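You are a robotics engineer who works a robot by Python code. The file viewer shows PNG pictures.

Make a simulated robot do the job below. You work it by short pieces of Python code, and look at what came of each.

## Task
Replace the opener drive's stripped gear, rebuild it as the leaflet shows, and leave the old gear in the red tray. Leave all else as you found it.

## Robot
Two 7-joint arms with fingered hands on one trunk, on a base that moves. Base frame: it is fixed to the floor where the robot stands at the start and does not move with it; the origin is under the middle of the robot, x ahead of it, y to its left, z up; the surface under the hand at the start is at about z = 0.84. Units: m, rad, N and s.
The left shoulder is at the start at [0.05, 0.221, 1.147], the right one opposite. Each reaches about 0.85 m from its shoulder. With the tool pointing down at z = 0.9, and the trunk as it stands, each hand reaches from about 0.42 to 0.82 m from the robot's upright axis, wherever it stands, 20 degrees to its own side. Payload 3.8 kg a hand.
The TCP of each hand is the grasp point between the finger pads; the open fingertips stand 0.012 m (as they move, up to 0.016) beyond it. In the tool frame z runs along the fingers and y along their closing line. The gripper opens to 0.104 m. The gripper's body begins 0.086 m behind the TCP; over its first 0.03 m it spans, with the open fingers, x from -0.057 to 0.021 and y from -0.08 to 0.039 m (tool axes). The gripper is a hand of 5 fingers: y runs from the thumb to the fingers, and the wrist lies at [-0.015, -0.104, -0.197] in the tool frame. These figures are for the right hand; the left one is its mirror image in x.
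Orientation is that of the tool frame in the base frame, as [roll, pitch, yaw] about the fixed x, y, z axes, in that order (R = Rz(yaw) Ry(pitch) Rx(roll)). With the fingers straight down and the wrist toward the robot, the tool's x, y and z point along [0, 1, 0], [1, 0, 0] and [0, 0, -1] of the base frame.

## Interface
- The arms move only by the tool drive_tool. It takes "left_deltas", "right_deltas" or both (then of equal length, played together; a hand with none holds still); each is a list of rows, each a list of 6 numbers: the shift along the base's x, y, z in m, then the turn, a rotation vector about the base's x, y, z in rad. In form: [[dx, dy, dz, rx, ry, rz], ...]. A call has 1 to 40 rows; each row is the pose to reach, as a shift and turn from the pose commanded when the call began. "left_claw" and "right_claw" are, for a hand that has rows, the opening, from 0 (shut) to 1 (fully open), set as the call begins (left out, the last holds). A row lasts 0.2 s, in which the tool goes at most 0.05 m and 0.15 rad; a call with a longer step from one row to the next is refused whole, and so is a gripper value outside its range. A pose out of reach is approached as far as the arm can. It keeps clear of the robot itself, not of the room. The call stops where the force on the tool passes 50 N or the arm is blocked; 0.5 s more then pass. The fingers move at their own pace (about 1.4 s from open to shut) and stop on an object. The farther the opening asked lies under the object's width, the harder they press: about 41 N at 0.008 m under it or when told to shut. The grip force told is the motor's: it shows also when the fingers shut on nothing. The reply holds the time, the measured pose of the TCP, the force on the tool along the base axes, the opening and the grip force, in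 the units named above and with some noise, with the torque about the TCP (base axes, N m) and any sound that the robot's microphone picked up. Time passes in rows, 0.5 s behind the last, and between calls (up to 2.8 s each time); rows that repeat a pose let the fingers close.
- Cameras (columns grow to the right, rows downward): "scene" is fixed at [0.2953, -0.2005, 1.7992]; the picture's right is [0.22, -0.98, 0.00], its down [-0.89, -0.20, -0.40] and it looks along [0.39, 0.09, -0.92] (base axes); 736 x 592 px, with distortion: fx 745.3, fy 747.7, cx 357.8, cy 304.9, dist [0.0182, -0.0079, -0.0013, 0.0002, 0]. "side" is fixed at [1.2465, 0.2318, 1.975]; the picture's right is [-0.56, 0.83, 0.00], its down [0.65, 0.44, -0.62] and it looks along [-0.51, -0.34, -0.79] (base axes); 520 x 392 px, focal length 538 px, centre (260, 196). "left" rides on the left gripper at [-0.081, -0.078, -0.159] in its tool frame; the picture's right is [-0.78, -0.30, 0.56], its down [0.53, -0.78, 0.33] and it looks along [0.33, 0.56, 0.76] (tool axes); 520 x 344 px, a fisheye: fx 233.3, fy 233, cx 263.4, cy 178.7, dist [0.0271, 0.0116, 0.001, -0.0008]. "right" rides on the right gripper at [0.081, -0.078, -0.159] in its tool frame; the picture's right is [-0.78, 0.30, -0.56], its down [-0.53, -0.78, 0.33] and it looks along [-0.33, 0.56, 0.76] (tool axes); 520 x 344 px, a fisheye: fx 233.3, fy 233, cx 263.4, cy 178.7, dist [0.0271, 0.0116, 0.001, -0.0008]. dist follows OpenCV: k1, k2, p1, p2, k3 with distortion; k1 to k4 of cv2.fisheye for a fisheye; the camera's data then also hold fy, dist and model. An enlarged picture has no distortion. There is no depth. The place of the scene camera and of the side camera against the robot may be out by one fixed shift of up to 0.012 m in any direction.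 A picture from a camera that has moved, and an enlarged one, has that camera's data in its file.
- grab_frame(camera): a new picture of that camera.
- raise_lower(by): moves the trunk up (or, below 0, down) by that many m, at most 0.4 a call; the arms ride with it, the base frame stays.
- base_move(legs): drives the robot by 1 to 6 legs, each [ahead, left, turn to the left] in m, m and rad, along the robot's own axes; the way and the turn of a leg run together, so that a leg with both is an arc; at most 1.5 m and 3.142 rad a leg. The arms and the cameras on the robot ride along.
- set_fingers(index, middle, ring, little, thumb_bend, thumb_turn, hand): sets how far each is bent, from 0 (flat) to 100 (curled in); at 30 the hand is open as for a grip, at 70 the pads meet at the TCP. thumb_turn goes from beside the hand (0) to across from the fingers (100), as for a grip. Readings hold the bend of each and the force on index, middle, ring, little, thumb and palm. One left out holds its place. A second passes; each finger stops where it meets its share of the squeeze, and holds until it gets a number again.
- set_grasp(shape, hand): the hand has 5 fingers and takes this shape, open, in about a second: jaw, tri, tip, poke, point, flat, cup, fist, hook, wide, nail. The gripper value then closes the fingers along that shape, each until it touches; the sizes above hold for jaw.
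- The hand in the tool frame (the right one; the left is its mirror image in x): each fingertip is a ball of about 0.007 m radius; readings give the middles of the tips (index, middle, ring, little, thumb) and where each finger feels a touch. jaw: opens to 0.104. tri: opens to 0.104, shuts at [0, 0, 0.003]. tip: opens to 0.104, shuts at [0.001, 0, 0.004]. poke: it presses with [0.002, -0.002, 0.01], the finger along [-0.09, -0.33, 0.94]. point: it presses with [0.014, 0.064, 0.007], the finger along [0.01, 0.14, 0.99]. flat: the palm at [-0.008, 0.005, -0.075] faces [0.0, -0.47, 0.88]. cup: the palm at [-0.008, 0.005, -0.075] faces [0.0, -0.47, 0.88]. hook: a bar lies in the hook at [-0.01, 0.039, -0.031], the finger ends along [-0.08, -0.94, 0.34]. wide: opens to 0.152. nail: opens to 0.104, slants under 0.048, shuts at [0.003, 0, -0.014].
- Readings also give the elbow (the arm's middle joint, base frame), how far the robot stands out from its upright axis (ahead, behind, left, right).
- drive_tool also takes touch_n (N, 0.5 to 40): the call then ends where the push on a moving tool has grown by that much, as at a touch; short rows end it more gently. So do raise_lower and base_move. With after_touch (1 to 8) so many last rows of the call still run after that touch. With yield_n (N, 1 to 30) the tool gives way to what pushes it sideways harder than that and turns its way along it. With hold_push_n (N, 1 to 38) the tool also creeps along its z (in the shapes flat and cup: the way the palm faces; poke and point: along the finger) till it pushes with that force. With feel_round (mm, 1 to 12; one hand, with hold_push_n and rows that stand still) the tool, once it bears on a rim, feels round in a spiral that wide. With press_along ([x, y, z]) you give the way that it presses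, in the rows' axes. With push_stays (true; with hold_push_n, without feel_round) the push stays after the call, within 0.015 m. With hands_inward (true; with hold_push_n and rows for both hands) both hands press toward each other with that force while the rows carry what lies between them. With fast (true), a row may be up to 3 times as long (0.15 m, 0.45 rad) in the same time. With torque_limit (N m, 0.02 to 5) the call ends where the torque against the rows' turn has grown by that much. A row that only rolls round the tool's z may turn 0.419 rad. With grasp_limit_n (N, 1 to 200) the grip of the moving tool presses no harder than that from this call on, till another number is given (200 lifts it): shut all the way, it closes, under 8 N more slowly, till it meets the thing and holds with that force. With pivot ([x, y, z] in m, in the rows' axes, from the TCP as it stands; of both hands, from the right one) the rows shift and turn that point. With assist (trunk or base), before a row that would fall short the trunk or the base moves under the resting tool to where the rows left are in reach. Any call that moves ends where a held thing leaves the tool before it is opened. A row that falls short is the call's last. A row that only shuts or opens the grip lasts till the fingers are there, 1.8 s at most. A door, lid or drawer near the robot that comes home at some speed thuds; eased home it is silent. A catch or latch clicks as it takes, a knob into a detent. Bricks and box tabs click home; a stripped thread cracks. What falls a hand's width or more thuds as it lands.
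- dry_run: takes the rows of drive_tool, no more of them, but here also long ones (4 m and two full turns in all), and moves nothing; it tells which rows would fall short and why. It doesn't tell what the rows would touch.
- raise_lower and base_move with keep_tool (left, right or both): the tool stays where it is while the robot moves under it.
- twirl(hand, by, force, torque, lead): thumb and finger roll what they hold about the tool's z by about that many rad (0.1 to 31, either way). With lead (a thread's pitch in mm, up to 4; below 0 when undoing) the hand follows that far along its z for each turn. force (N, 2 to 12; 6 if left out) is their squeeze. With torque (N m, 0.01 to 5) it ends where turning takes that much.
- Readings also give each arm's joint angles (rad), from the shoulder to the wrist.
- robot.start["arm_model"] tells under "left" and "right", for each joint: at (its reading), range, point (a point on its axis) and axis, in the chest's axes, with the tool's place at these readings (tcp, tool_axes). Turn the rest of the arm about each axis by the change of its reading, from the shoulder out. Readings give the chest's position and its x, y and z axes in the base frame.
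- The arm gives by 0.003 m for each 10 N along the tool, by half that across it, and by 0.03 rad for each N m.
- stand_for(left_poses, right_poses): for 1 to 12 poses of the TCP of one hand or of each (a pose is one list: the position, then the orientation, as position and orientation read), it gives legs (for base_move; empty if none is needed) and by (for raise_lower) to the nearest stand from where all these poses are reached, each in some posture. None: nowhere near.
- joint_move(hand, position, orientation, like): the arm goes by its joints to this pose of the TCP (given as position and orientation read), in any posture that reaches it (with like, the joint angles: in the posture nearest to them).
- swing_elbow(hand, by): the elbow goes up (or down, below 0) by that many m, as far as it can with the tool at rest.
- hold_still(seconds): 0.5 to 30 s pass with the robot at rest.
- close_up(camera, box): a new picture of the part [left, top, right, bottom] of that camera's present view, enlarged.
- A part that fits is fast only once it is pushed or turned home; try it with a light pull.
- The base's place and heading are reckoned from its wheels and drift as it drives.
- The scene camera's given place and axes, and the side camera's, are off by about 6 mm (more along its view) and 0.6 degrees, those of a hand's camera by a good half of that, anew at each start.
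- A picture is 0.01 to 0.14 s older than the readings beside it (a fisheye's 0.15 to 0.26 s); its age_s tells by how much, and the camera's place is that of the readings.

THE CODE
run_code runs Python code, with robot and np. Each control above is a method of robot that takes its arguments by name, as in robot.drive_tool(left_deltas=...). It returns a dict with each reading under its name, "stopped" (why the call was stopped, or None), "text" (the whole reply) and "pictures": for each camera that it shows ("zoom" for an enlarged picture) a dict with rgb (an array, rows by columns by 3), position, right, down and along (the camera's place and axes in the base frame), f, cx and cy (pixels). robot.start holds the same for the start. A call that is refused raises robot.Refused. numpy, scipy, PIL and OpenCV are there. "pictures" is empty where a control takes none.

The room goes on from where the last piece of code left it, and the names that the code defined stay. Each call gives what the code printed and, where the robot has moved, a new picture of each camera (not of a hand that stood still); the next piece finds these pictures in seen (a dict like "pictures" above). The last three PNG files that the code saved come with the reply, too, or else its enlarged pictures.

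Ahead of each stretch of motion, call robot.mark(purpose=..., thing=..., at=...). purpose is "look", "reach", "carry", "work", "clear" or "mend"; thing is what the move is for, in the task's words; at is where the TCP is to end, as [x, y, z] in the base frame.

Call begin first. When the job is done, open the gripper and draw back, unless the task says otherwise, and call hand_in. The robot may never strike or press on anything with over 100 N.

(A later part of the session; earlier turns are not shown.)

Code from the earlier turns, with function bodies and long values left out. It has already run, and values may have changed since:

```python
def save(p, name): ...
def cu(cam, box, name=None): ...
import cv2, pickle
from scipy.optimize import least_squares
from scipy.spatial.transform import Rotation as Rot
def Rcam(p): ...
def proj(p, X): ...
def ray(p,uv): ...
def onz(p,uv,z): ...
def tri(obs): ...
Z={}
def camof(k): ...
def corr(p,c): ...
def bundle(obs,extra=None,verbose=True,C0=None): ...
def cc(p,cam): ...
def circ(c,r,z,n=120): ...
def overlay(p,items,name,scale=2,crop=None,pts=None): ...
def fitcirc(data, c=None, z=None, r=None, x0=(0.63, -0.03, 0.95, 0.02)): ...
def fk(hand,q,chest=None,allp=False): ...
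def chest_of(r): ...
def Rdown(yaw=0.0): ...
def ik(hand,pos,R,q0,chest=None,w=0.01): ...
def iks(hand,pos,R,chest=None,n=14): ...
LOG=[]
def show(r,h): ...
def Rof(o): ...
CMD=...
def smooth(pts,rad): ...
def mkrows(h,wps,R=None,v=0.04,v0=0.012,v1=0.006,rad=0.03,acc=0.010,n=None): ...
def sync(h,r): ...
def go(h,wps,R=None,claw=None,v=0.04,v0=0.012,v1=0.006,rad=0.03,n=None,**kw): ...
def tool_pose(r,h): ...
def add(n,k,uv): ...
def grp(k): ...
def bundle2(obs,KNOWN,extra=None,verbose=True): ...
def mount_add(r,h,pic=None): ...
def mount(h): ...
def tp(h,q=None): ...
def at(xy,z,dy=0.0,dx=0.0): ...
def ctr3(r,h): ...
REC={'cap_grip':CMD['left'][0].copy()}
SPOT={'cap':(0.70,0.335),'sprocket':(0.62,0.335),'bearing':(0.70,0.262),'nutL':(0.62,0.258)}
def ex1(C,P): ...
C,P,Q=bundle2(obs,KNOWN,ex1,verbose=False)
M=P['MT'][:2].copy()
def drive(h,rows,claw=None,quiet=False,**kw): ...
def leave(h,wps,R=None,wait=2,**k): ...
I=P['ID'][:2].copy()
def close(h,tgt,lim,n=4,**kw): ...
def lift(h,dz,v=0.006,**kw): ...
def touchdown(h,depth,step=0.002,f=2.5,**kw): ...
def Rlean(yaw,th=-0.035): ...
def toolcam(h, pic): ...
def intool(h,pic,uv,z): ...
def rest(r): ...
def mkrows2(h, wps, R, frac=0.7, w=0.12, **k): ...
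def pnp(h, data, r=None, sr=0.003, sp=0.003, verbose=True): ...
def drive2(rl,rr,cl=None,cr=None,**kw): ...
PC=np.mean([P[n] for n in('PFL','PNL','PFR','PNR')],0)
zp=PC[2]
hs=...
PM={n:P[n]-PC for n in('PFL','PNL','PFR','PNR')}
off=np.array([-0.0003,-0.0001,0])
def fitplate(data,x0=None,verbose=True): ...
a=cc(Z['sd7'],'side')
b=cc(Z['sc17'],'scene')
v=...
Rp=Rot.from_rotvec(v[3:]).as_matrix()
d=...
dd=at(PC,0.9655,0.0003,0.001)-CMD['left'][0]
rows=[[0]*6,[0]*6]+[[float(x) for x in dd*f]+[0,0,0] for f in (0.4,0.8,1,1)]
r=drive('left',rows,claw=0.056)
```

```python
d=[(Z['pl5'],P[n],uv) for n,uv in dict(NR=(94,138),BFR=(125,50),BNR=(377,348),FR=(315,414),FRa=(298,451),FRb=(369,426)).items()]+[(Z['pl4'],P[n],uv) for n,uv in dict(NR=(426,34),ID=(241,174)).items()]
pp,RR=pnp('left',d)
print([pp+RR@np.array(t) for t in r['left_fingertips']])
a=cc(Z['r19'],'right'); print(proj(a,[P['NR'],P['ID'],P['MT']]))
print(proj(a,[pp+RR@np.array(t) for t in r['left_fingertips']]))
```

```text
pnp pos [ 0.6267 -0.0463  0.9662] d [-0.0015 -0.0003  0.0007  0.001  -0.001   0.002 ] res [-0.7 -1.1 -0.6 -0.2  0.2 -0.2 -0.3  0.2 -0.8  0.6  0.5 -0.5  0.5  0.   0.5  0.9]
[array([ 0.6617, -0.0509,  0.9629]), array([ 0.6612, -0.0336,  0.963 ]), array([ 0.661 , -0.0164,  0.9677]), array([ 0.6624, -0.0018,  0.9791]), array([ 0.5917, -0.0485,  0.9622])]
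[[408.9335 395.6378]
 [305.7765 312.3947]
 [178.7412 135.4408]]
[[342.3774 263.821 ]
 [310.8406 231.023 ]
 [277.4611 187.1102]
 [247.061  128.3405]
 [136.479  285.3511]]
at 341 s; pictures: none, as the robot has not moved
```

```python
robot.mark(purpose='reach',thing='yellow top plate',at=list(at(PC,0.9655,0.0003,0.001)))
r=drive('left',[[0.001,0,-0.0008,0,0,0]]*5,claw=0.0,grasp_limit_n=12)
print(tp('left')[0])
Z['pl6']=cu('left',[225,150,365,290],'a.png'); Z['pl7']=cu('left',[325,115,455,290],'b.png'); Z['r20']=cu('right',[50,10,160,130],'c.png')
```

```text
stopped: None | t 343.2
left pos [0.6274, -0.0459, 0.968] ori [3.12, -0.001, 1.619] F [1.9, -0.2, -0.6] T [0.02, -0.01, -0.05] w 0.0391 ff [7.3, 2.6, 1.6, 0.1, 9.9, 0.1]
  tips [[-0.0061, 0.0278, 0.0046], [0.0111, 0.0275, 0.0032], [0.0283, 0.0274, 0.0003], [0.0429, 0.0235, -0.012], [-0.0004, -0.0257, 0.0031]] bend [54.0, 54.0, 55.0, 59.0, 56.0, 100.0]
  cmd [ 0.6292 -0.046   0.9647] q [2.091, 0.239, -1.92, 1.651, 1.229, -1.225, 1.567] touch [[-0.005, 0.0229, 0.0038], [0.0107, 0.0231, 0.0031], [0.0277, 0.023, 0.0023], None, [-0.0004, -0.0211, 0.0036]] meanF [0.82, 0.33, 0.31] grip 12.7
[ 0.627  -0.045   0.9679]
at 343 s; pictures: scene, left, side, a.png, b.png, c.png
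```

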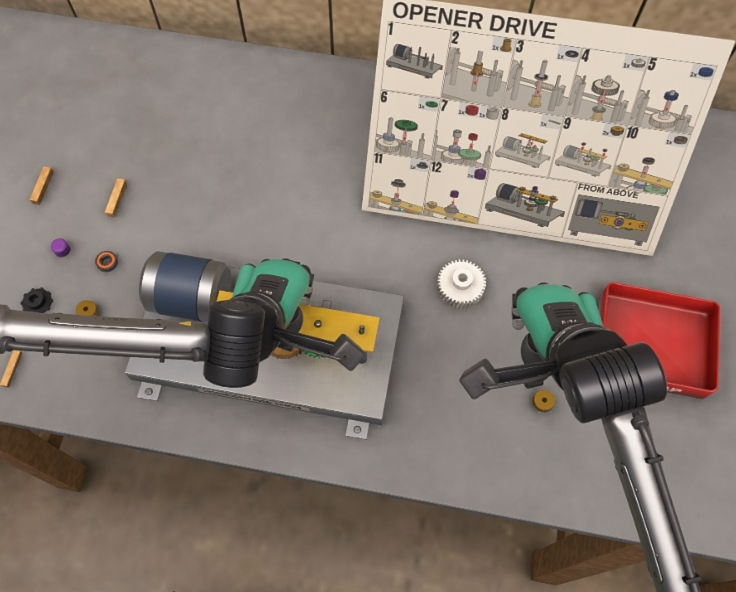

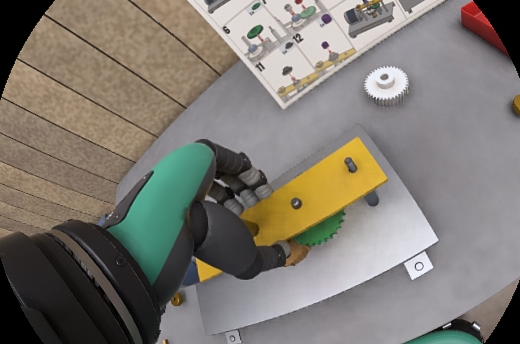

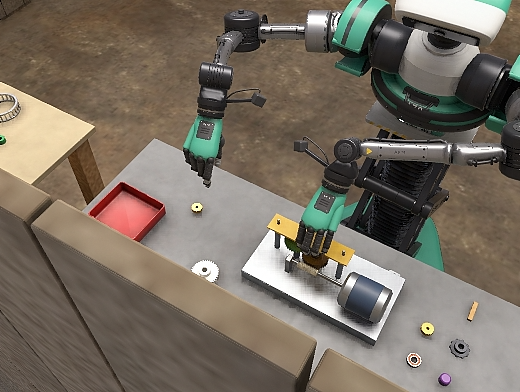

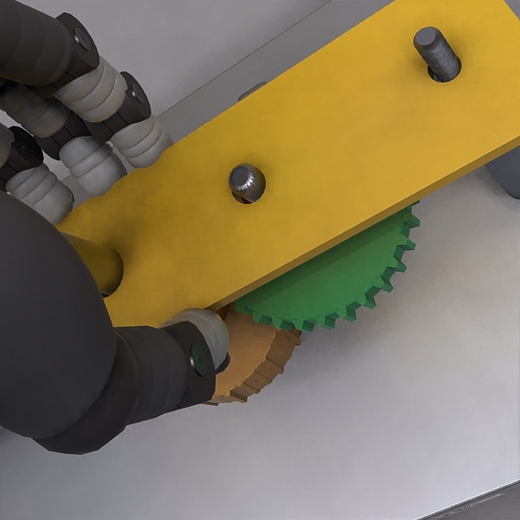

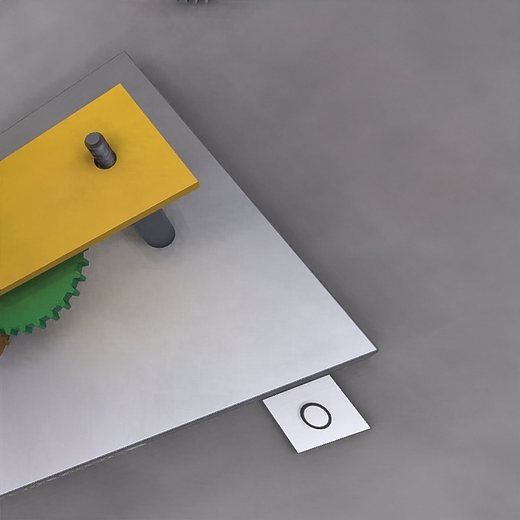

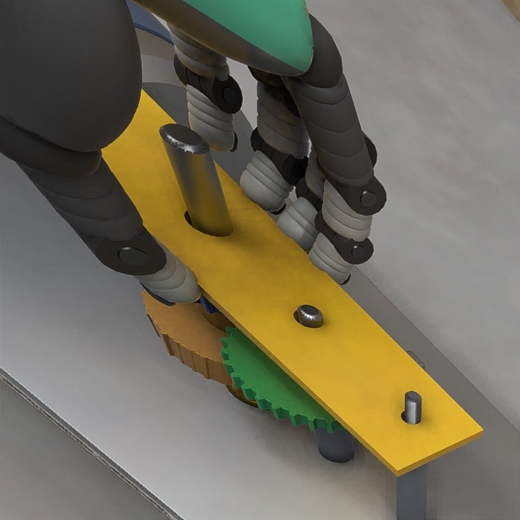

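```python
CMD['left'][0]=np.array([0.6275,-0.0458,0.967])
REC['plate_grip']=CMD['left'][0].copy()
robot.mark(purpose='carry',thing='lift the top plate off and hold it aside',at=[0.62,0.27,1.03])
rows=[[0.0006,0,z,0,0,0] for z in (0.002,0.005,0.009,0.014,0.019,0.024,0.029,0.034,0.039,0.044,0.049,0.053)]
r=drive('left',rows,touch_n=7)
print(tp('left')[0])
Z['pl8']=cu('left',[225,150,365,290],'a.png'); Z['sd8']=cu('side',[258,180,368,263],'b.png'); Z['r21']=cu('right',[50,0,180,130],'c.png')
```

```text
stopped: None | t 346.1
left pos [0.6273, -0.0446, 1.0211] ori [3.121, 0.0, 1.621] F [-0.6, 0.0, -3.6] T [-0.04, -0.02, 0.01] w 0.039 ff [7.2, 2.6, 0.1, 0.0, 9.9, 0.0]
  tips [[-0.0062, 0.0288, 0.0035], [0.011, 0.0289, 0.0046], [0.0279, 0.0255, -0.001], [0.0429, 0.0235, -0.012], [-0.0004, -0.0257, 0.0031]] bend [54.0, 54.0, 57.0, 59.0, 56.0, 100.0]
  cmd [ 0.6281 -0.0458  1.02  ] q [2.142, 0.255, -1.848, 1.623, 1.307, -1.286, 1.485] touch [[-0.006, 0.0231, 0.0039], [0.0113, 0.023, 0.0041], None, None, [-0.0002, -0.0216, 0.0031]] meanF None grip 12.1
[ 0.6274 -0.0464  1.0213]
at 346 s; pictures: scene, left, side, a.png, b.png, c.png
```

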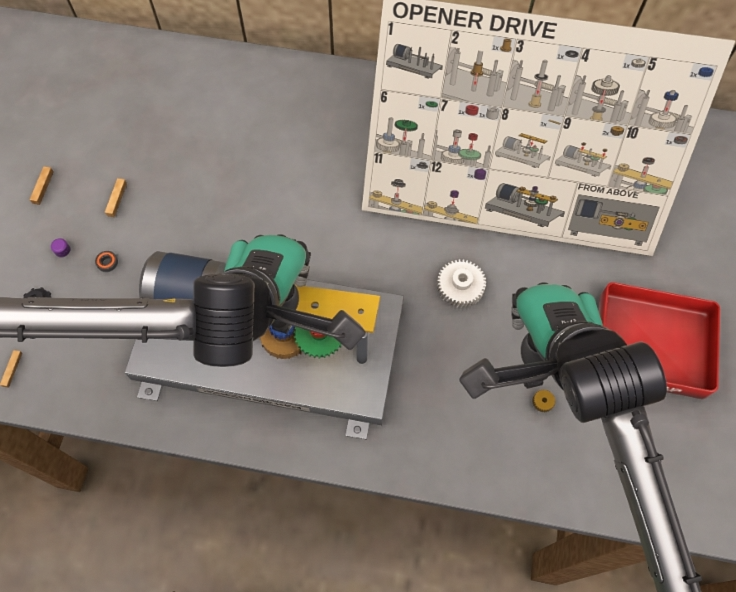

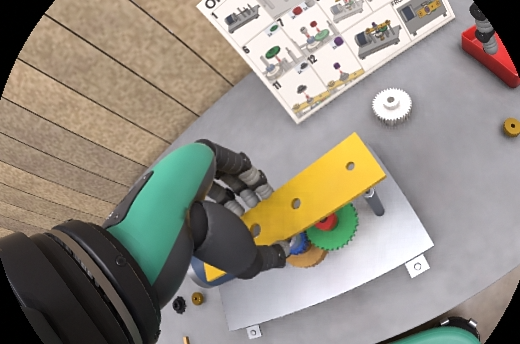

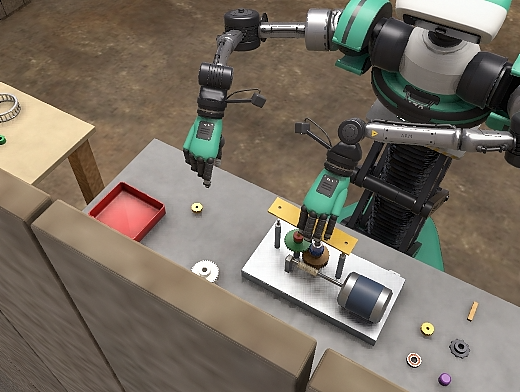

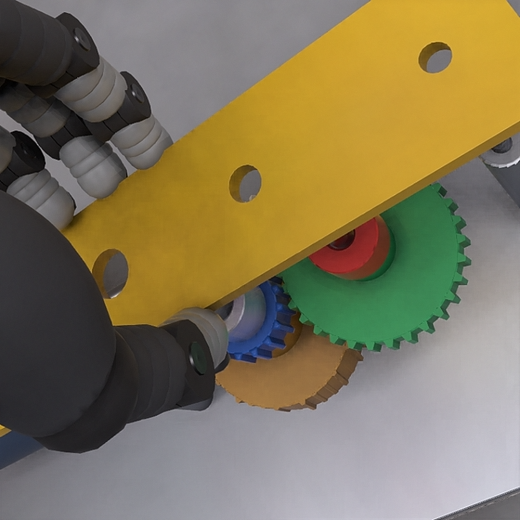

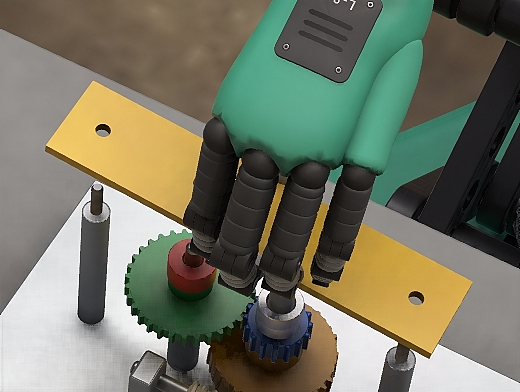

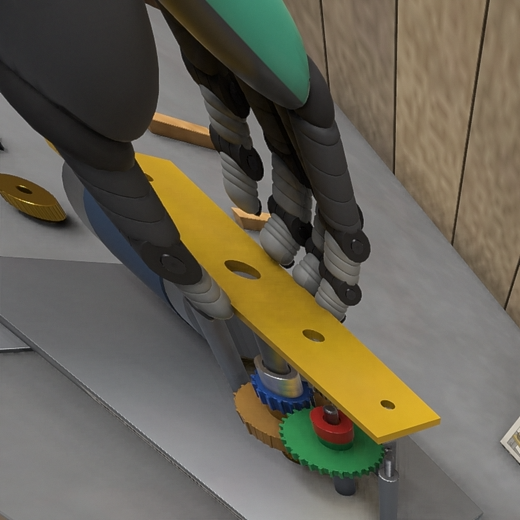

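```python
robot.mark(purpose='carry',thing='hold the top plate aside',at=[0.62,0.195,1.025])
r=go('left',[(0.62,0.195,1.025)],v=0.028,v0=0.006,v1=0.004)
r=robot.set_grasp(shape='tri',hand='right'); LOG.append(r); show(r,'right'); show(r,'left')
Z['pl9']=cu('left',[225,150,365,290])
Z['sc18']=cu('scene',[240,280,362,378],'a.png'); Z['sd9']=cu('side',[265,208,352,273],'b.png'); Z['r22']=cu('right',[50,10,140,130],'c.png')
```

```text
stopped: None | t 348.8
left pos [0.6185, 0.1947, 1.0259] ori [3.122, 0.0, 1.62] F [0.1, -0.1, -3.2] T [0.04, 0.03, -0.01] w 0.039 ff [7.0, 2.5, 0.1, 0.0, 9.6, 0.0]
  tips [[-0.0072, 0.0272, 0.0036], [0.011, 0.0289, 0.0046], [0.0279, 0.0255, -0.001], [0.0429, 0.0235, -0.012], [-0.0004, -0.0257, 0.0031]] bend [54.0, 54.0, 57.0, 59.0, 56.0, 100.0]
  cmd [0.62  0.195 1.025] q [2.269, 0.997, -1.972, 1.997, 1.274, -1.178, 1.119] touch [[-0.0055, 0.0232, 0.0045], [0.0107, 0.023, 0.0037], None, None, [0.0005, -0.0214, 0.0035]] meanF None grip 11.9
stopped: None | t 349.7
right pos [0.6317, -0.3109, 1.0214] ori [-3.14, 0.0, 1.872] F [-0.1, 0.9, 0.4] T [0.01, 0.0, -0.01] w 0.0955 ff [0.1, 0.0, 0.0, 0.0, 0.1, 0.1]
  tips [[0.0074, 0.059, 0.0028], [-0.0093, 0.0551, 0.0043], [-0.0257, -0.0066, -0.0559], [-0.0363, -0.0081, -0.0621], [-0.0004, -0.0591, 0.0027]] bend [30.0, 33.0, 95.0, 96.0, 35.0, 98.0]
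stopped: None | t 349.7
left pos [0.6184, 0.1945, 1.026] ori [3.12, 0.002, 1.621] F [-0.3, 0.3, -3.7] T [0.01, 0.01, 0.0] w 0.039 ff [6.9, 3.0, 0.1, 0.1, 9.8, 0.0]
  tips [[-0.0072, 0.0272, 0.0036], [0.011, 0.0289, 0.0046], [0.0279, 0.0255, -0.001], [0.0429, 0.0235, -0.012], [-0.0004, -0.0257, 0.0031]] bend [54.0, 54.0, 57.0, 59.0, 56.0, 100.0]
at 352 s; pictures: scene, right, left, side, a.png, b.png, c.png
```

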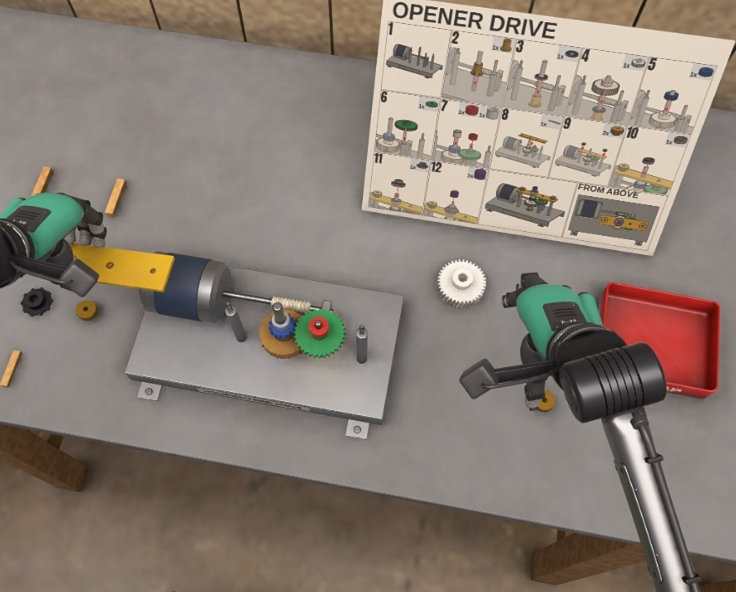

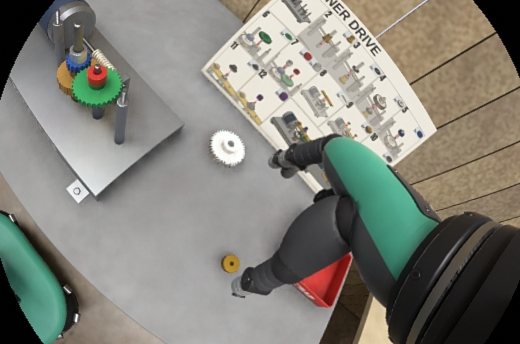

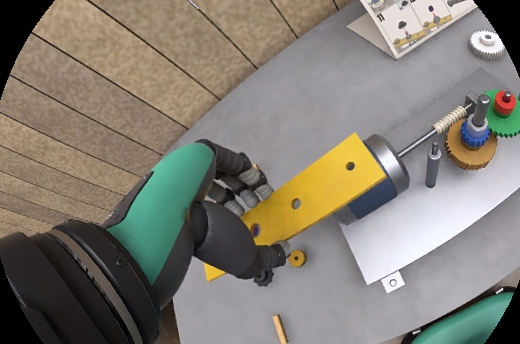

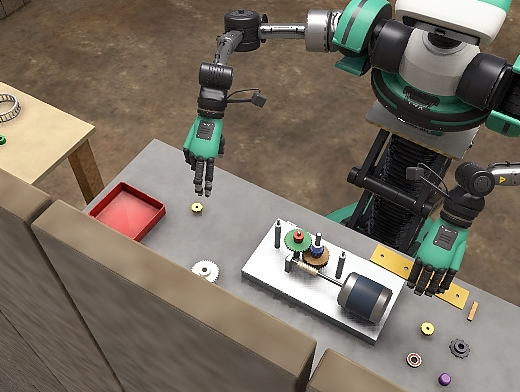

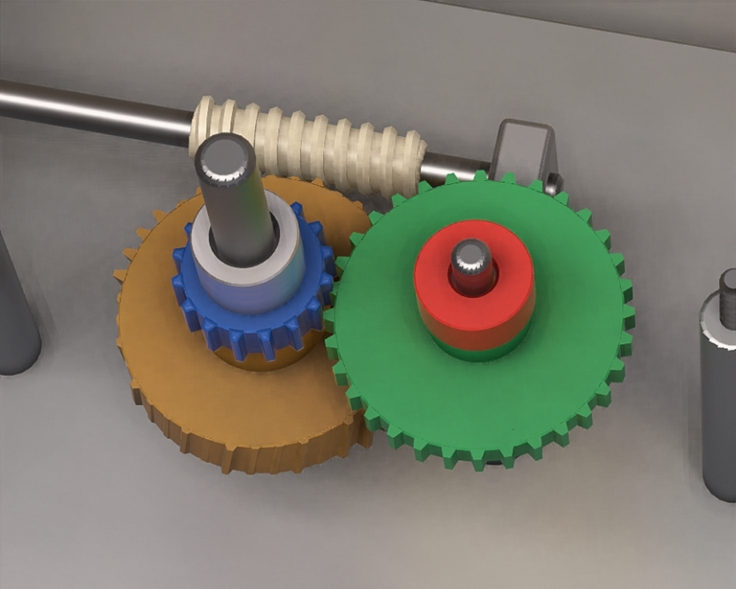

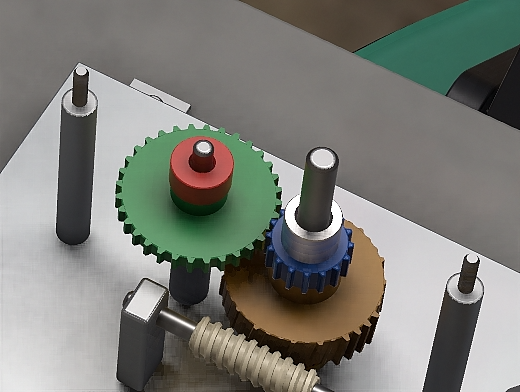

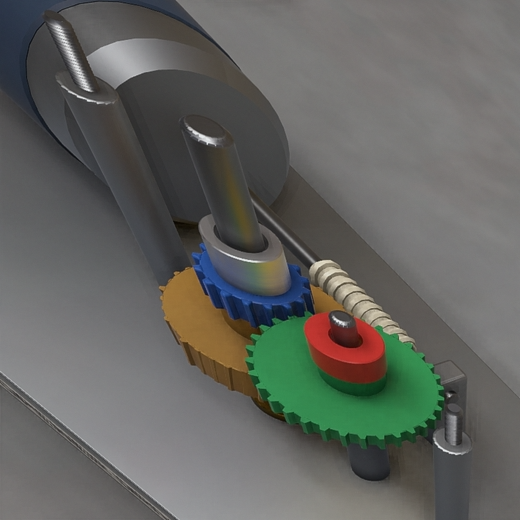

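```python
a=cc(Z['sc18'],'scene'); b=cc(Z['sd9'],'side')
print('red top',fitcirc([(a,[(414,278),(533,273),(473,220),(474,331)]),(b,[(170,165),(232,166),(202,136),(201,188)])],x0=(0.63,-0.075,0.958,0.012)))
print('silver top',fitcirc([(a,[(191,240),(299,237),(245,286),(275,197)]),(b,[(285,218),(342,217),(314,240)])],x0=(0.627,-0.028,0.958,0.011)))
def zof(pic,uv,c,rad):
    from scipy.optimize import brentq
    zs=np.linspace(0.86,1.01,301); f=[np.linalg.norm(onz(pic,uv,z)[:2]-np.asarray(c)[:2])-rad for z in zs]
    return [round(float(zs[i]),4) for i in range(300) if f[i]*f[i+1]<0]
print('red bot',zof(a,(477,350),I,0.012),zof(b,(200,204),I,0.012))
print('green hub bot',zof(a,(479,362),I,0.011),zof(b,(199,215),I,0.011))
print('silver bot',zof(a,(250,313),M,0.011),zof(b,(311,262),M,0.011))
it=[circ(I,0.012,0.9585),circ(I,0.012,0.947),circ(I,0.011,0.9385),circ(I,0.032,0.9385),circ(I,0.032,0.933),
    circ(M,0.011,0.9585),circ(M,0.011,0.944),circ(M,0.0168,0.944),circ(M,0.0168,0.932),circ(M,0.014,0.920),circ(M,0.031,0.920),circ(M,0.031,0.904)]
overlay(a,it,'a.png',scale=2,crop=(100,120,650,490)); overlay(b,it,'b.png',scale=3,crop=(100,110,400,380))
Z['l14']=cu('left',[440,80,519,175]); overlay(cc(Z['l14'],'left'),it,'c.png',scale=2)
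```

```text
red top (array([ 0.6293, -0.0751]), 0.9583, 0.0119, array([ 0.22, -0.15,  0.1 ,  0.16,  0.09, -0.29, -0.06, -0.08]))
silver top (array([ 0.6269, -0.028 ]), 0.9579, 0.0107, array([ 0.12,  0.22, -0.13, -0.15, -0.05, -0.03,  0.01]))
red bot [0.8865, 0.9465] [0.912, 0.948]
green hub bot [0.882, 0.9375] [0.9055, 0.939]
silver bot [0.892, 0.9425] [0.9105, 0.944]
at 354 s; pictures: a.png, b.png, c.png
```

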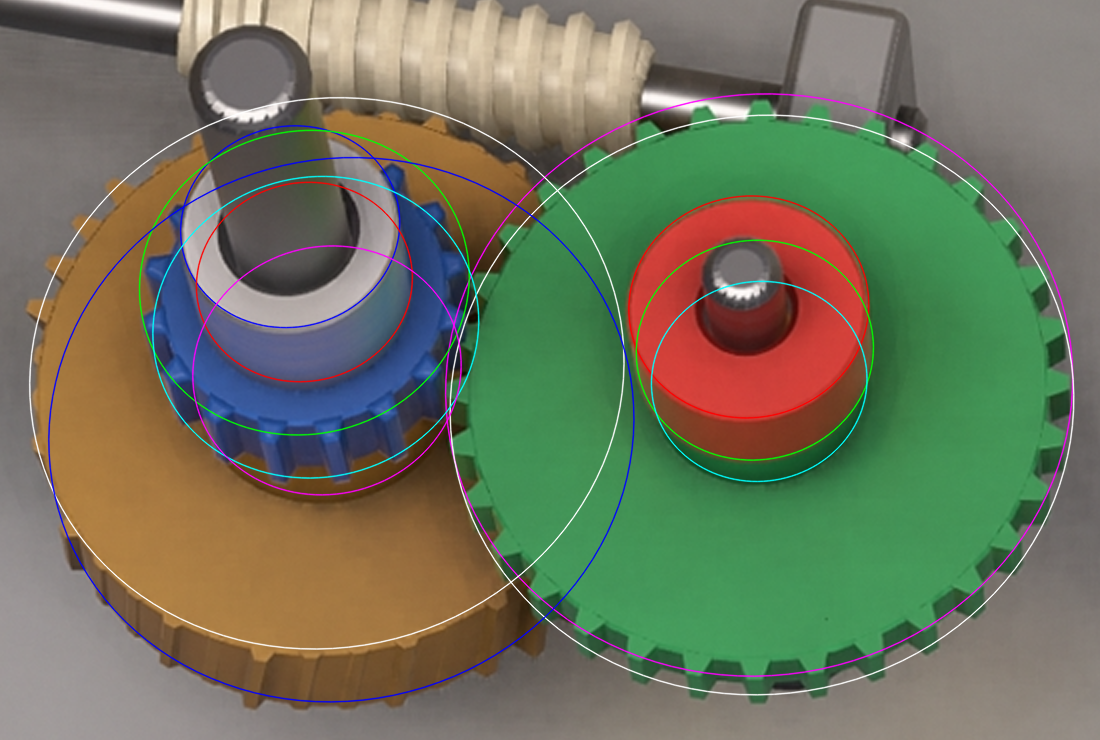

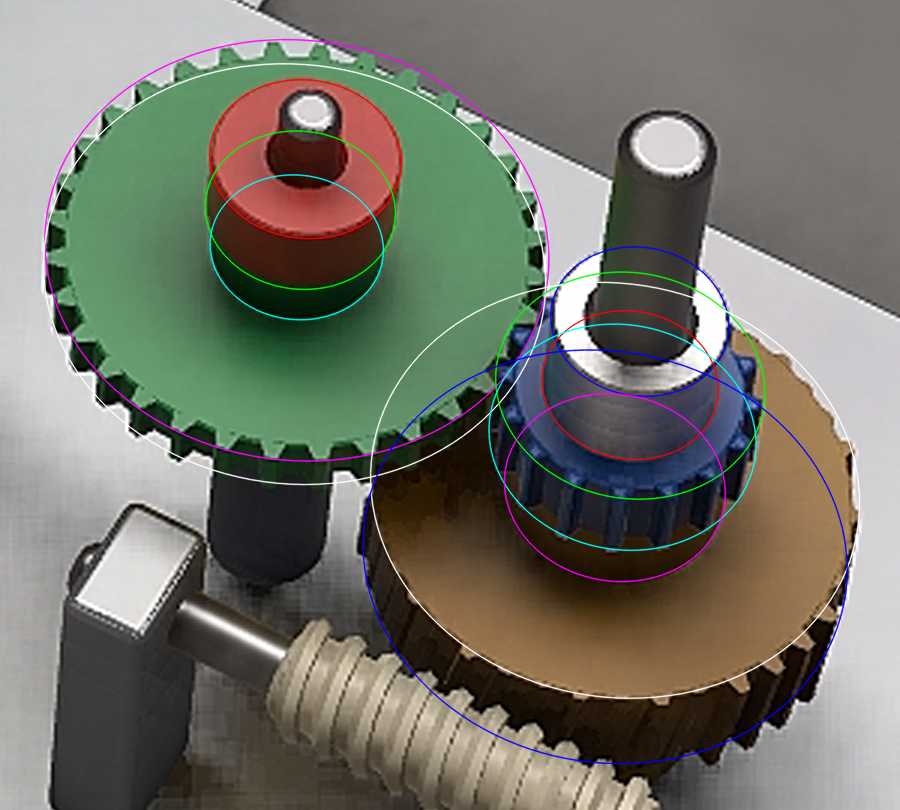

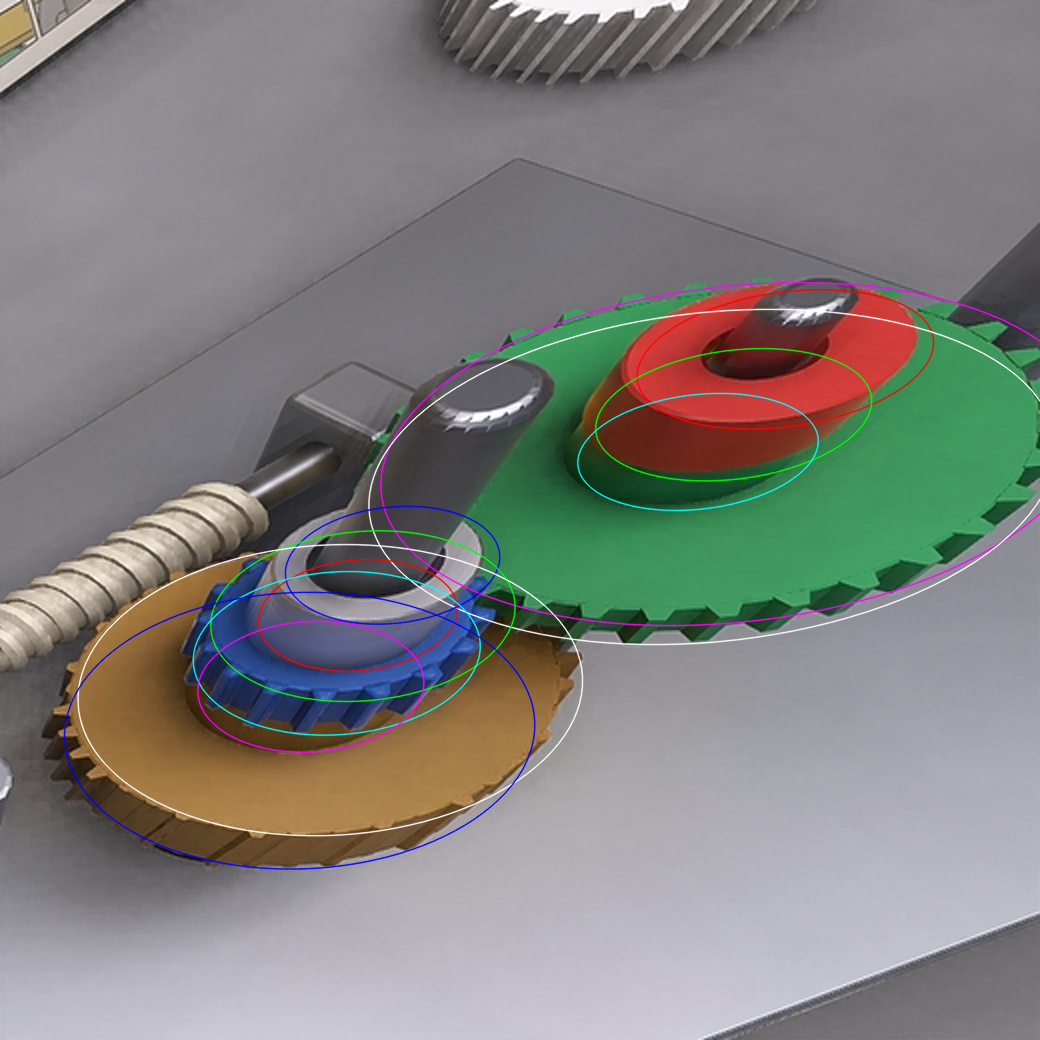

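```python
PSI=0.5
RG=Rlean(PSI,-0.02)
gy=np.array([np.cos(PSI),np.sin(PSI),0]); gx=np.array([-np.sin(PSI),np.cos(PSI),0])
def ag(xy,z,dy=0.0,dx=0.0): return np.array([xy[0],xy[1],z])+dy*gy+dx*gx
CMD['right'][0]=np.array([0.6305,-0.3104,1.021])
robot.mark(purpose='reach',thing='red spacer',at=list(ag(I,0.9585)))
rows=mkrows('right',[ag(I,1.025,-0.0007),ag(I,0.9615,-0.0007)],RG,rad=0.04,v1=0.003)
print(robot.dry_run(right_deltas=rows)['text'])
r=drive('right',rows,claw=0.038)
print(tp('right')[0])
RB=[192,165,302,275]
Z['red0']=cu('right',RB,'a.png'); cu('side',[255,195,342,260],'b.png'); cu('left',[440,60,519,155],'c.png');
```

```text
every row is in reach
right fingertips at the last pose, as now bent (base frame): [[0.675, -0.038, 0.959], [0.684, -0.054, 0.958], [0.632, -0.1, 1.017], [0.637, -0.11, 1.023], [0.576, -0.103, 0.959]]
stopped: None | t 357.0
right pos [0.6264, -0.0738, 0.9607] ori [3.127, 0.003, 2.069] F [0.7, -1.0, 0.1] T [-0.01, -0.02, 0.02] w 0.0363 ff [0.0, 0.0, 0.0, 0.0, 0.1, 0.0]
  tips [[0.0095, 0.0263, 0.0038], [-0.0089, 0.0261, 0.0041], [-0.0251, -0.0068, -0.0551], [-0.0371, -0.0085, -0.0618], [0.0001, -0.0256, 0.0022]] bend [56.0, 55.0, 95.0, 96.0, 57.0, 100.0]
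  cmd [ 0.6291 -0.0752  0.9615] q [1.346, 0.733, -1.1, 1.869, 1.026, -1.283, 0.543] touch None meanF None grip 0.1
[ 0.6291 -0.0733  0.9611]
at 357 s; pictures: scene, right, side, a.png, b.png, c.png
```

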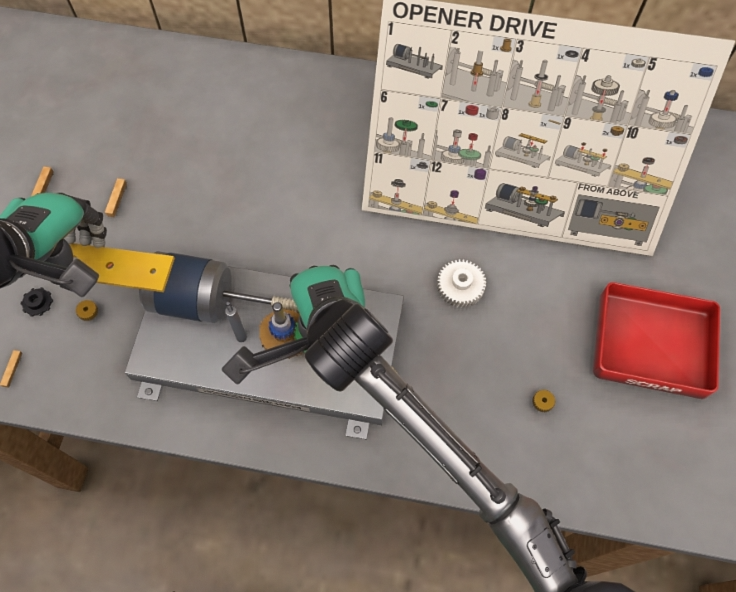

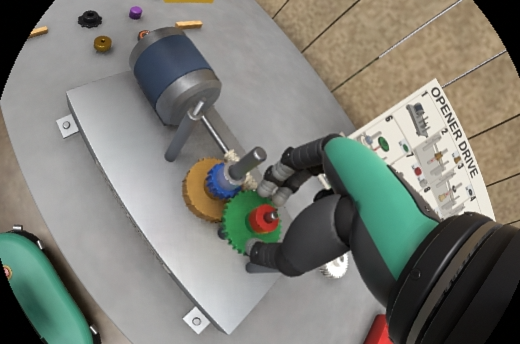

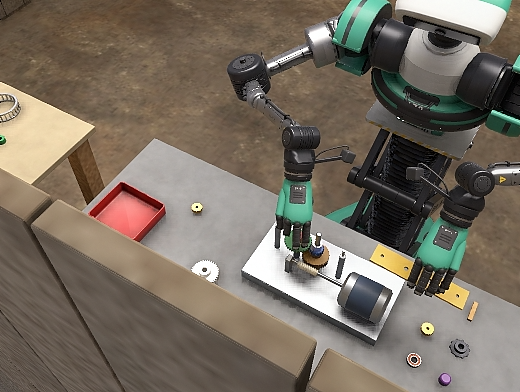

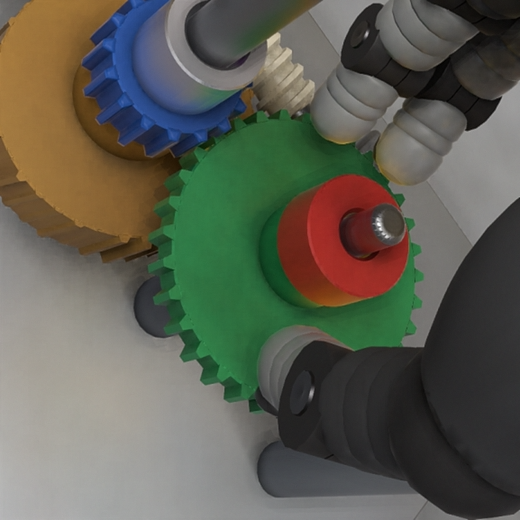

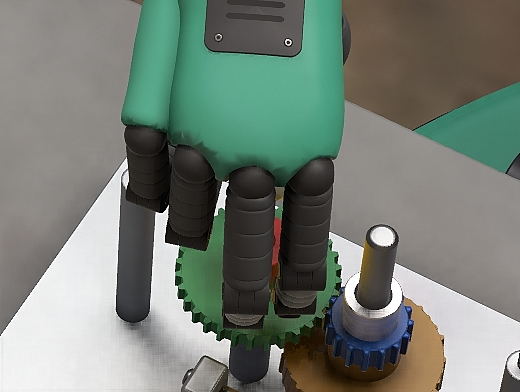

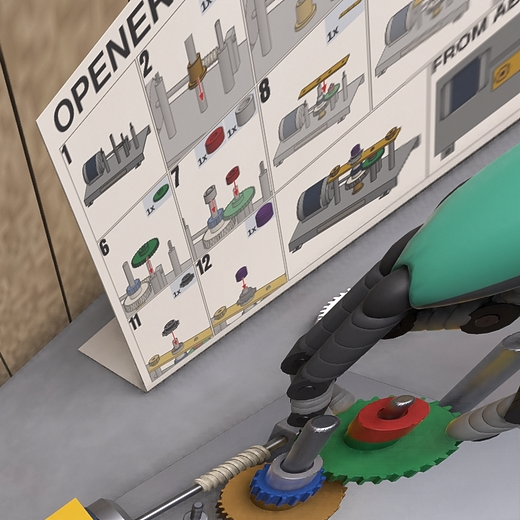

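```python
def hand_from(h,pic,uv,X,z=None):
    # where the TCP is, if the known point X is seen at uv and the TCP's height is z
    p0,R0=CMD[h]; z=p0[2] if z is None else z
    o,d=ray(toolcam(h,pic),uv); o=R0@o; d=R0@d
    t=((X[2]-z)-o[2])/d[2]; return np.asarray(X)-(o+t*d)
pe=hand_from('right',Z['red0'],(389,221),P['ID'],0.961); print(pe)
CMD['right'][0]=np.r_[pe[:2],0.961]
r=close('right',ag(I,0.9588,-0.0007),9)
mount_add(r,'right'); print(tp('right')[0],ctr3(r,'right'))
Z['red1']=cu('right',RB,'a.png'); cu('left',[460,70,519,135],'b.png');
```

```text
[ 0.627  -0.0734  0.961 ]
stopped: None | t 358.5
right pos [0.6283, -0.0761, 0.9598] ori [3.127, 0.003, 2.069] F [0.7, 0.3, -1.6] T [0.04, 0.03, 0.0] w 0.0179 ff [3.8, 3.5, 0.0, 0.0, 6.8, 0.0]
  tips [[0.01, 0.0154, 0.0036], [-0.0075, 0.016, 0.0041], [-0.025, -0.0072, -0.059], [-0.0363, -0.0085, -0.0653], [0.0, -0.0161, 0.0034]] bend [64.0, 64.0, 97.0, 98.0, 63.0, 100.0]
  cmd [ 0.6291 -0.0752  0.9588] q [1.342, 0.733, -1.1, 1.861, 1.026, -1.278, 0.534] touch [[0.0074, 0.0109, 0.0044], [-0.0043, 0.0112, 0.0038], None, None, [-0.0008, -0.0112, 0.0027]] meanF [0.33, 0.0, 0.22] grip 8.2
[ 0.63   -0.0743  0.9605] (array([0.0007, 0.001 ]), 0.0171, array([ 0.6289, -0.075 ,  0.9561]))
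at 359 s; pictures: scene, right, side, a.png, b.png
```

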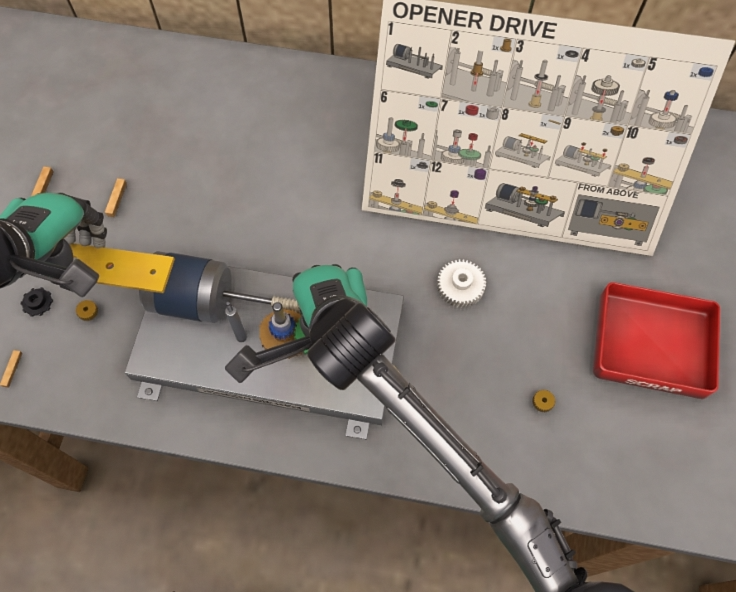

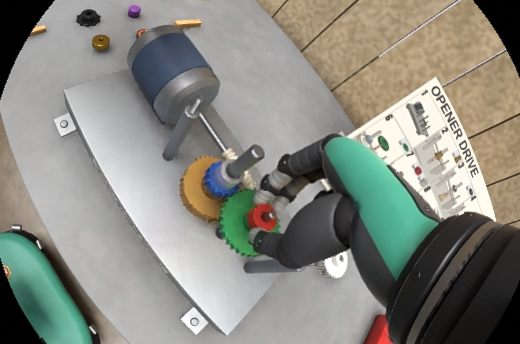

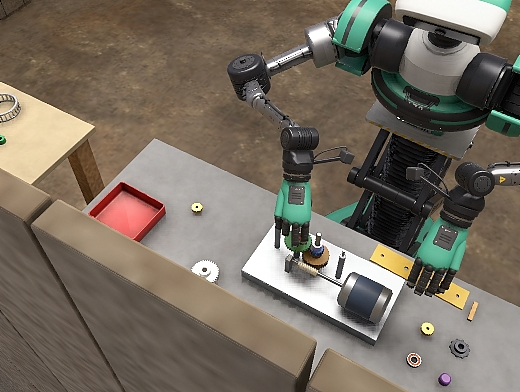

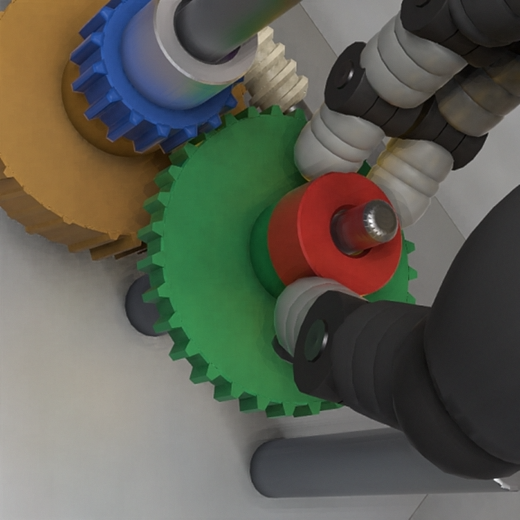

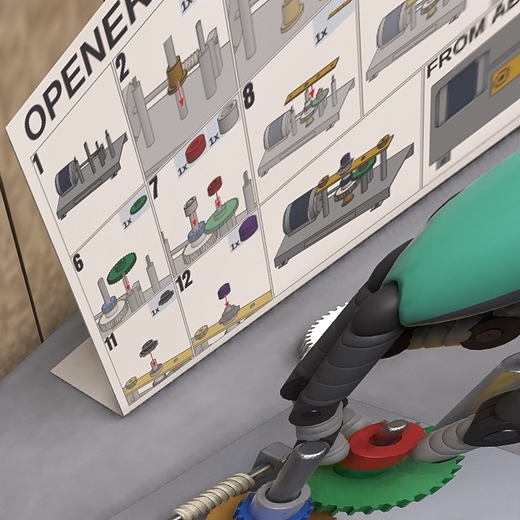

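```python
def offrows(h,dz,wps,R=None,vs=0.007,**k):
    p0=CMD[h][0].copy()
    zs=[];z=0;v=0.002
    while z<dz-1e-6: z=min(dz,z+v); zs.append(z); v=min(vs,v+0.002)
    CMD[h][0]=p0+[0,0,dz]
    try: rows=mkrows(h,wps,R,v0=vs,**k)
    finally: CMD[h][0]=p0
    return [[0,0,z,0,0,0] for z in zs]+[[r_[0],r_[1],r_[2]+dz]+r_[3:] for r_ in rows]
def plate_check():
    q=cu('left',[225,150,365,290]); a=cv2.cvtColor(np.asarray(q['rgb']).astype(np.uint8),cv2.COLOR_RGB2HSV); b=cv2.cvtColor(np.asarray(Z['pl8']['rgb']).astype(np.uint8),cv2.COLOR_RGB2HSV)
    f=lambda x:((x[...,0]>17)&(x[...,0]<30)&(x[...,1]>150)).astype(np.float32)
    out=[]
    for c in ((245,184),(435,57)):
        A=f(a)[c[1]-35:c[1]+35,c[0]-35:c[0]+35];B=f(b)[c[1]-35:c[1]+35,c[0]-35:c[0]+35]
        out.append([round(float((1-A).sum()),0),np.round(np.argwhere(A<.5).mean(0)-np.argwhere(B<.5).mean(0),1).tolist()])
    print('plate holes drift px',out); return q
REC['red_grip']=CMD['right'][0].copy()
s=SPOT['red']
robot.mark(purpose='carry',thing='red spacer to the table',at=list(ag(s,0.852)))
rows=offrows('right',0.026,[CMD['right'][0]*[1,1,0]+[0,0,1.015],ag((0.625,-0.21),1.01),ag(s,0.95),ag(s,0.859)],rad=[0.02,0.06,0.06],v1=0.003)
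print(len(rows))
r=drive('right',rows,quiet=True); print(r['stopped'])
r=touchdown('right',0.014)
print(tp('right')[0],ctr3(r,'right'))
Z['red2']=cu('right',RB,'a.png'); save(plate_check(),'b.png')
```

```text
17
None
stopped: stopped in row 6 (right hand): the force on the tool changed by as much as was asked; the commanded pose now lies on the row's line, as far along as the tool got | t 364.0
right pos [0.6205, -0.3065, 0.8535] ori [3.127, 0.003, 2.069] F [-0.3, 0.1, 0.1] T [-0.01, -0.03, -0.02] w 0.0169 ff [4.2, 4.4, 0.1, 0.1, 8.8, 0.0]
  tips [[0.01, 0.0154, 0.0036], [-0.009, 0.0153, 0.0034], [-0.0247, -0.004, -0.0652], [-0.0373, -0.0048, -0.071], [-0.0016, -0.0163, 0.0027]] bend [64.0, 64.0, 100.0, 100.0, 64.0, 100.0]
  cmd [ 0.62   -0.305   0.8535] q [1.002, 1.25, -1.009, 1.766, 1.368, -0.833, -0.049] touch [[0.0073, 0.0107, 0.0043], [-0.006, 0.0105, 0.0048], None, None, [-0.0016, -0.0108, 0.0036]] meanF None grip 8.6
[ 0.6208 -0.3065  0.8527] (array([0.0006, 0.0009]), 0.0173, array([ 0.621 , -0.3056,  0.8503]))
plate holes drift px [[605.0, [1.4, 2.0]], [527.0, [2.3, 2.7]]]
at 364 s; pictures: scene, right, side, a.png, b.png
```

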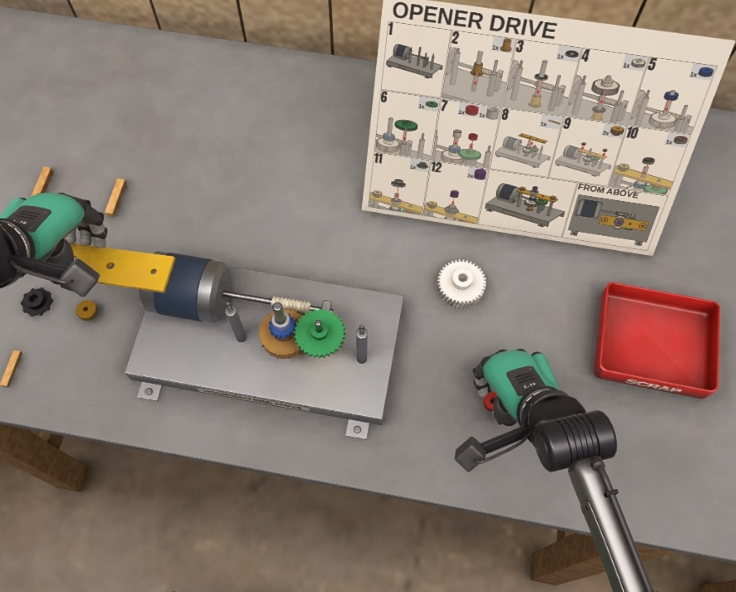

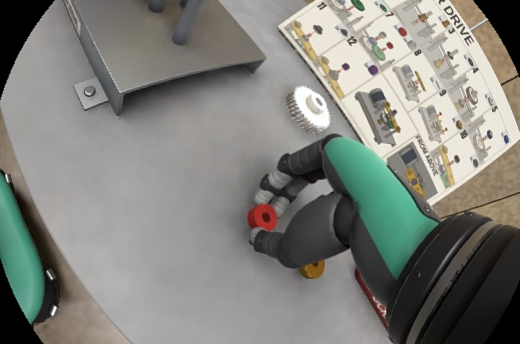

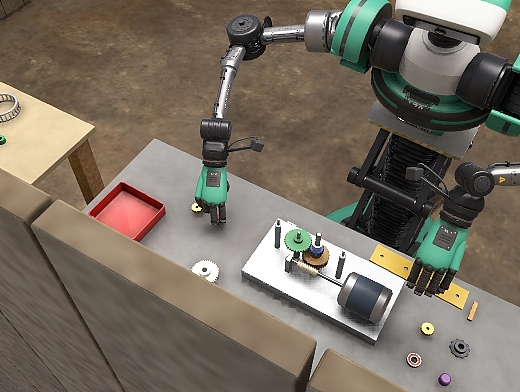

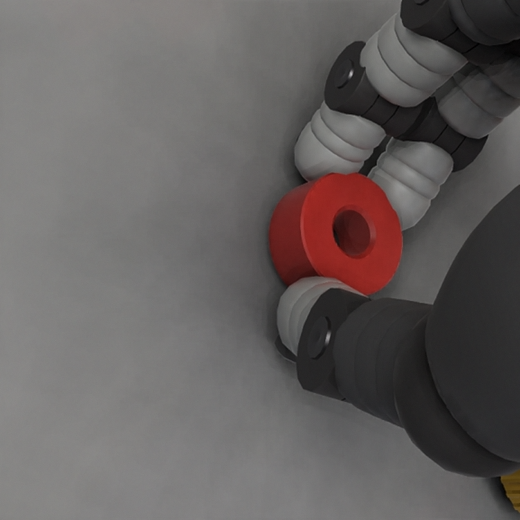

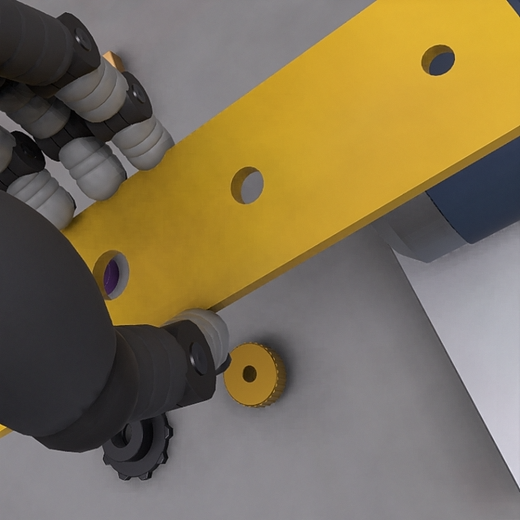

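```python
def holes(q):
    a=cv2.cvtColor(np.asarray(q['rgb']).astype(np.uint8),cv2.COLOR_RGB2HSV)
    f=((a[...,0]>17)&(a[...,0]<30)&(a[...,1]>150))
    out=[]
    for c in ((245,184),(435,57)):
        A=f[c[1]-35:c[1]+35,c[0]-35:c[0]+35]; out.append(np.round(np.argwhere(~A).mean(0)[::-1]+[c[0]-35,c[1]-35],1))
    return out
q=cu('left',[225,150,365,290])
for k,x in (('346',Z['pl8']),('350',Z['pl9']),('364',q)): print(k,holes(x))
tc=toolcam('left',q)
X=np.array([-0.028,0,0.001]); print(proj(tc,[X,X+[0.001,0,0],X+[0,0.001,0],X+[0,0,0.001]])-proj(tc,X))
print(r['left_finger forces'],r['left_fingertips'],r['left_touch'])
```

```text
346 [array([249.8, 185.6]), array([438.7,  61.1])]
350 [array([250. , 185.8]), array([439. ,  61.3])]
364 [array([251.7, 187.1]), array([441.4,  63.3])]
[[ 0.     -0.    ]
 [-3.3634  2.0213]
 [-1.5299 -3.4224]
 [ 1.8137  0.9956]]
[6.4, 3.3, 0.2, 0.1, 9.9, 0.1] [[-0.0072, 0.0272, 0.0036], [0.0112, 0.0272, 0.0032], [0.0279, 0.0255, -0.001], [0.0429, 0.0235, -0.012], [0.0004, -0.0271, 0.003]] [[-0.0062, 0.0226, 0.0036], [0.0108, 0.0229, 0.0041], None, None, [-0.0007, -0.0213, 0.003]]
at 364 s; pictures: 296_zoom.png
```

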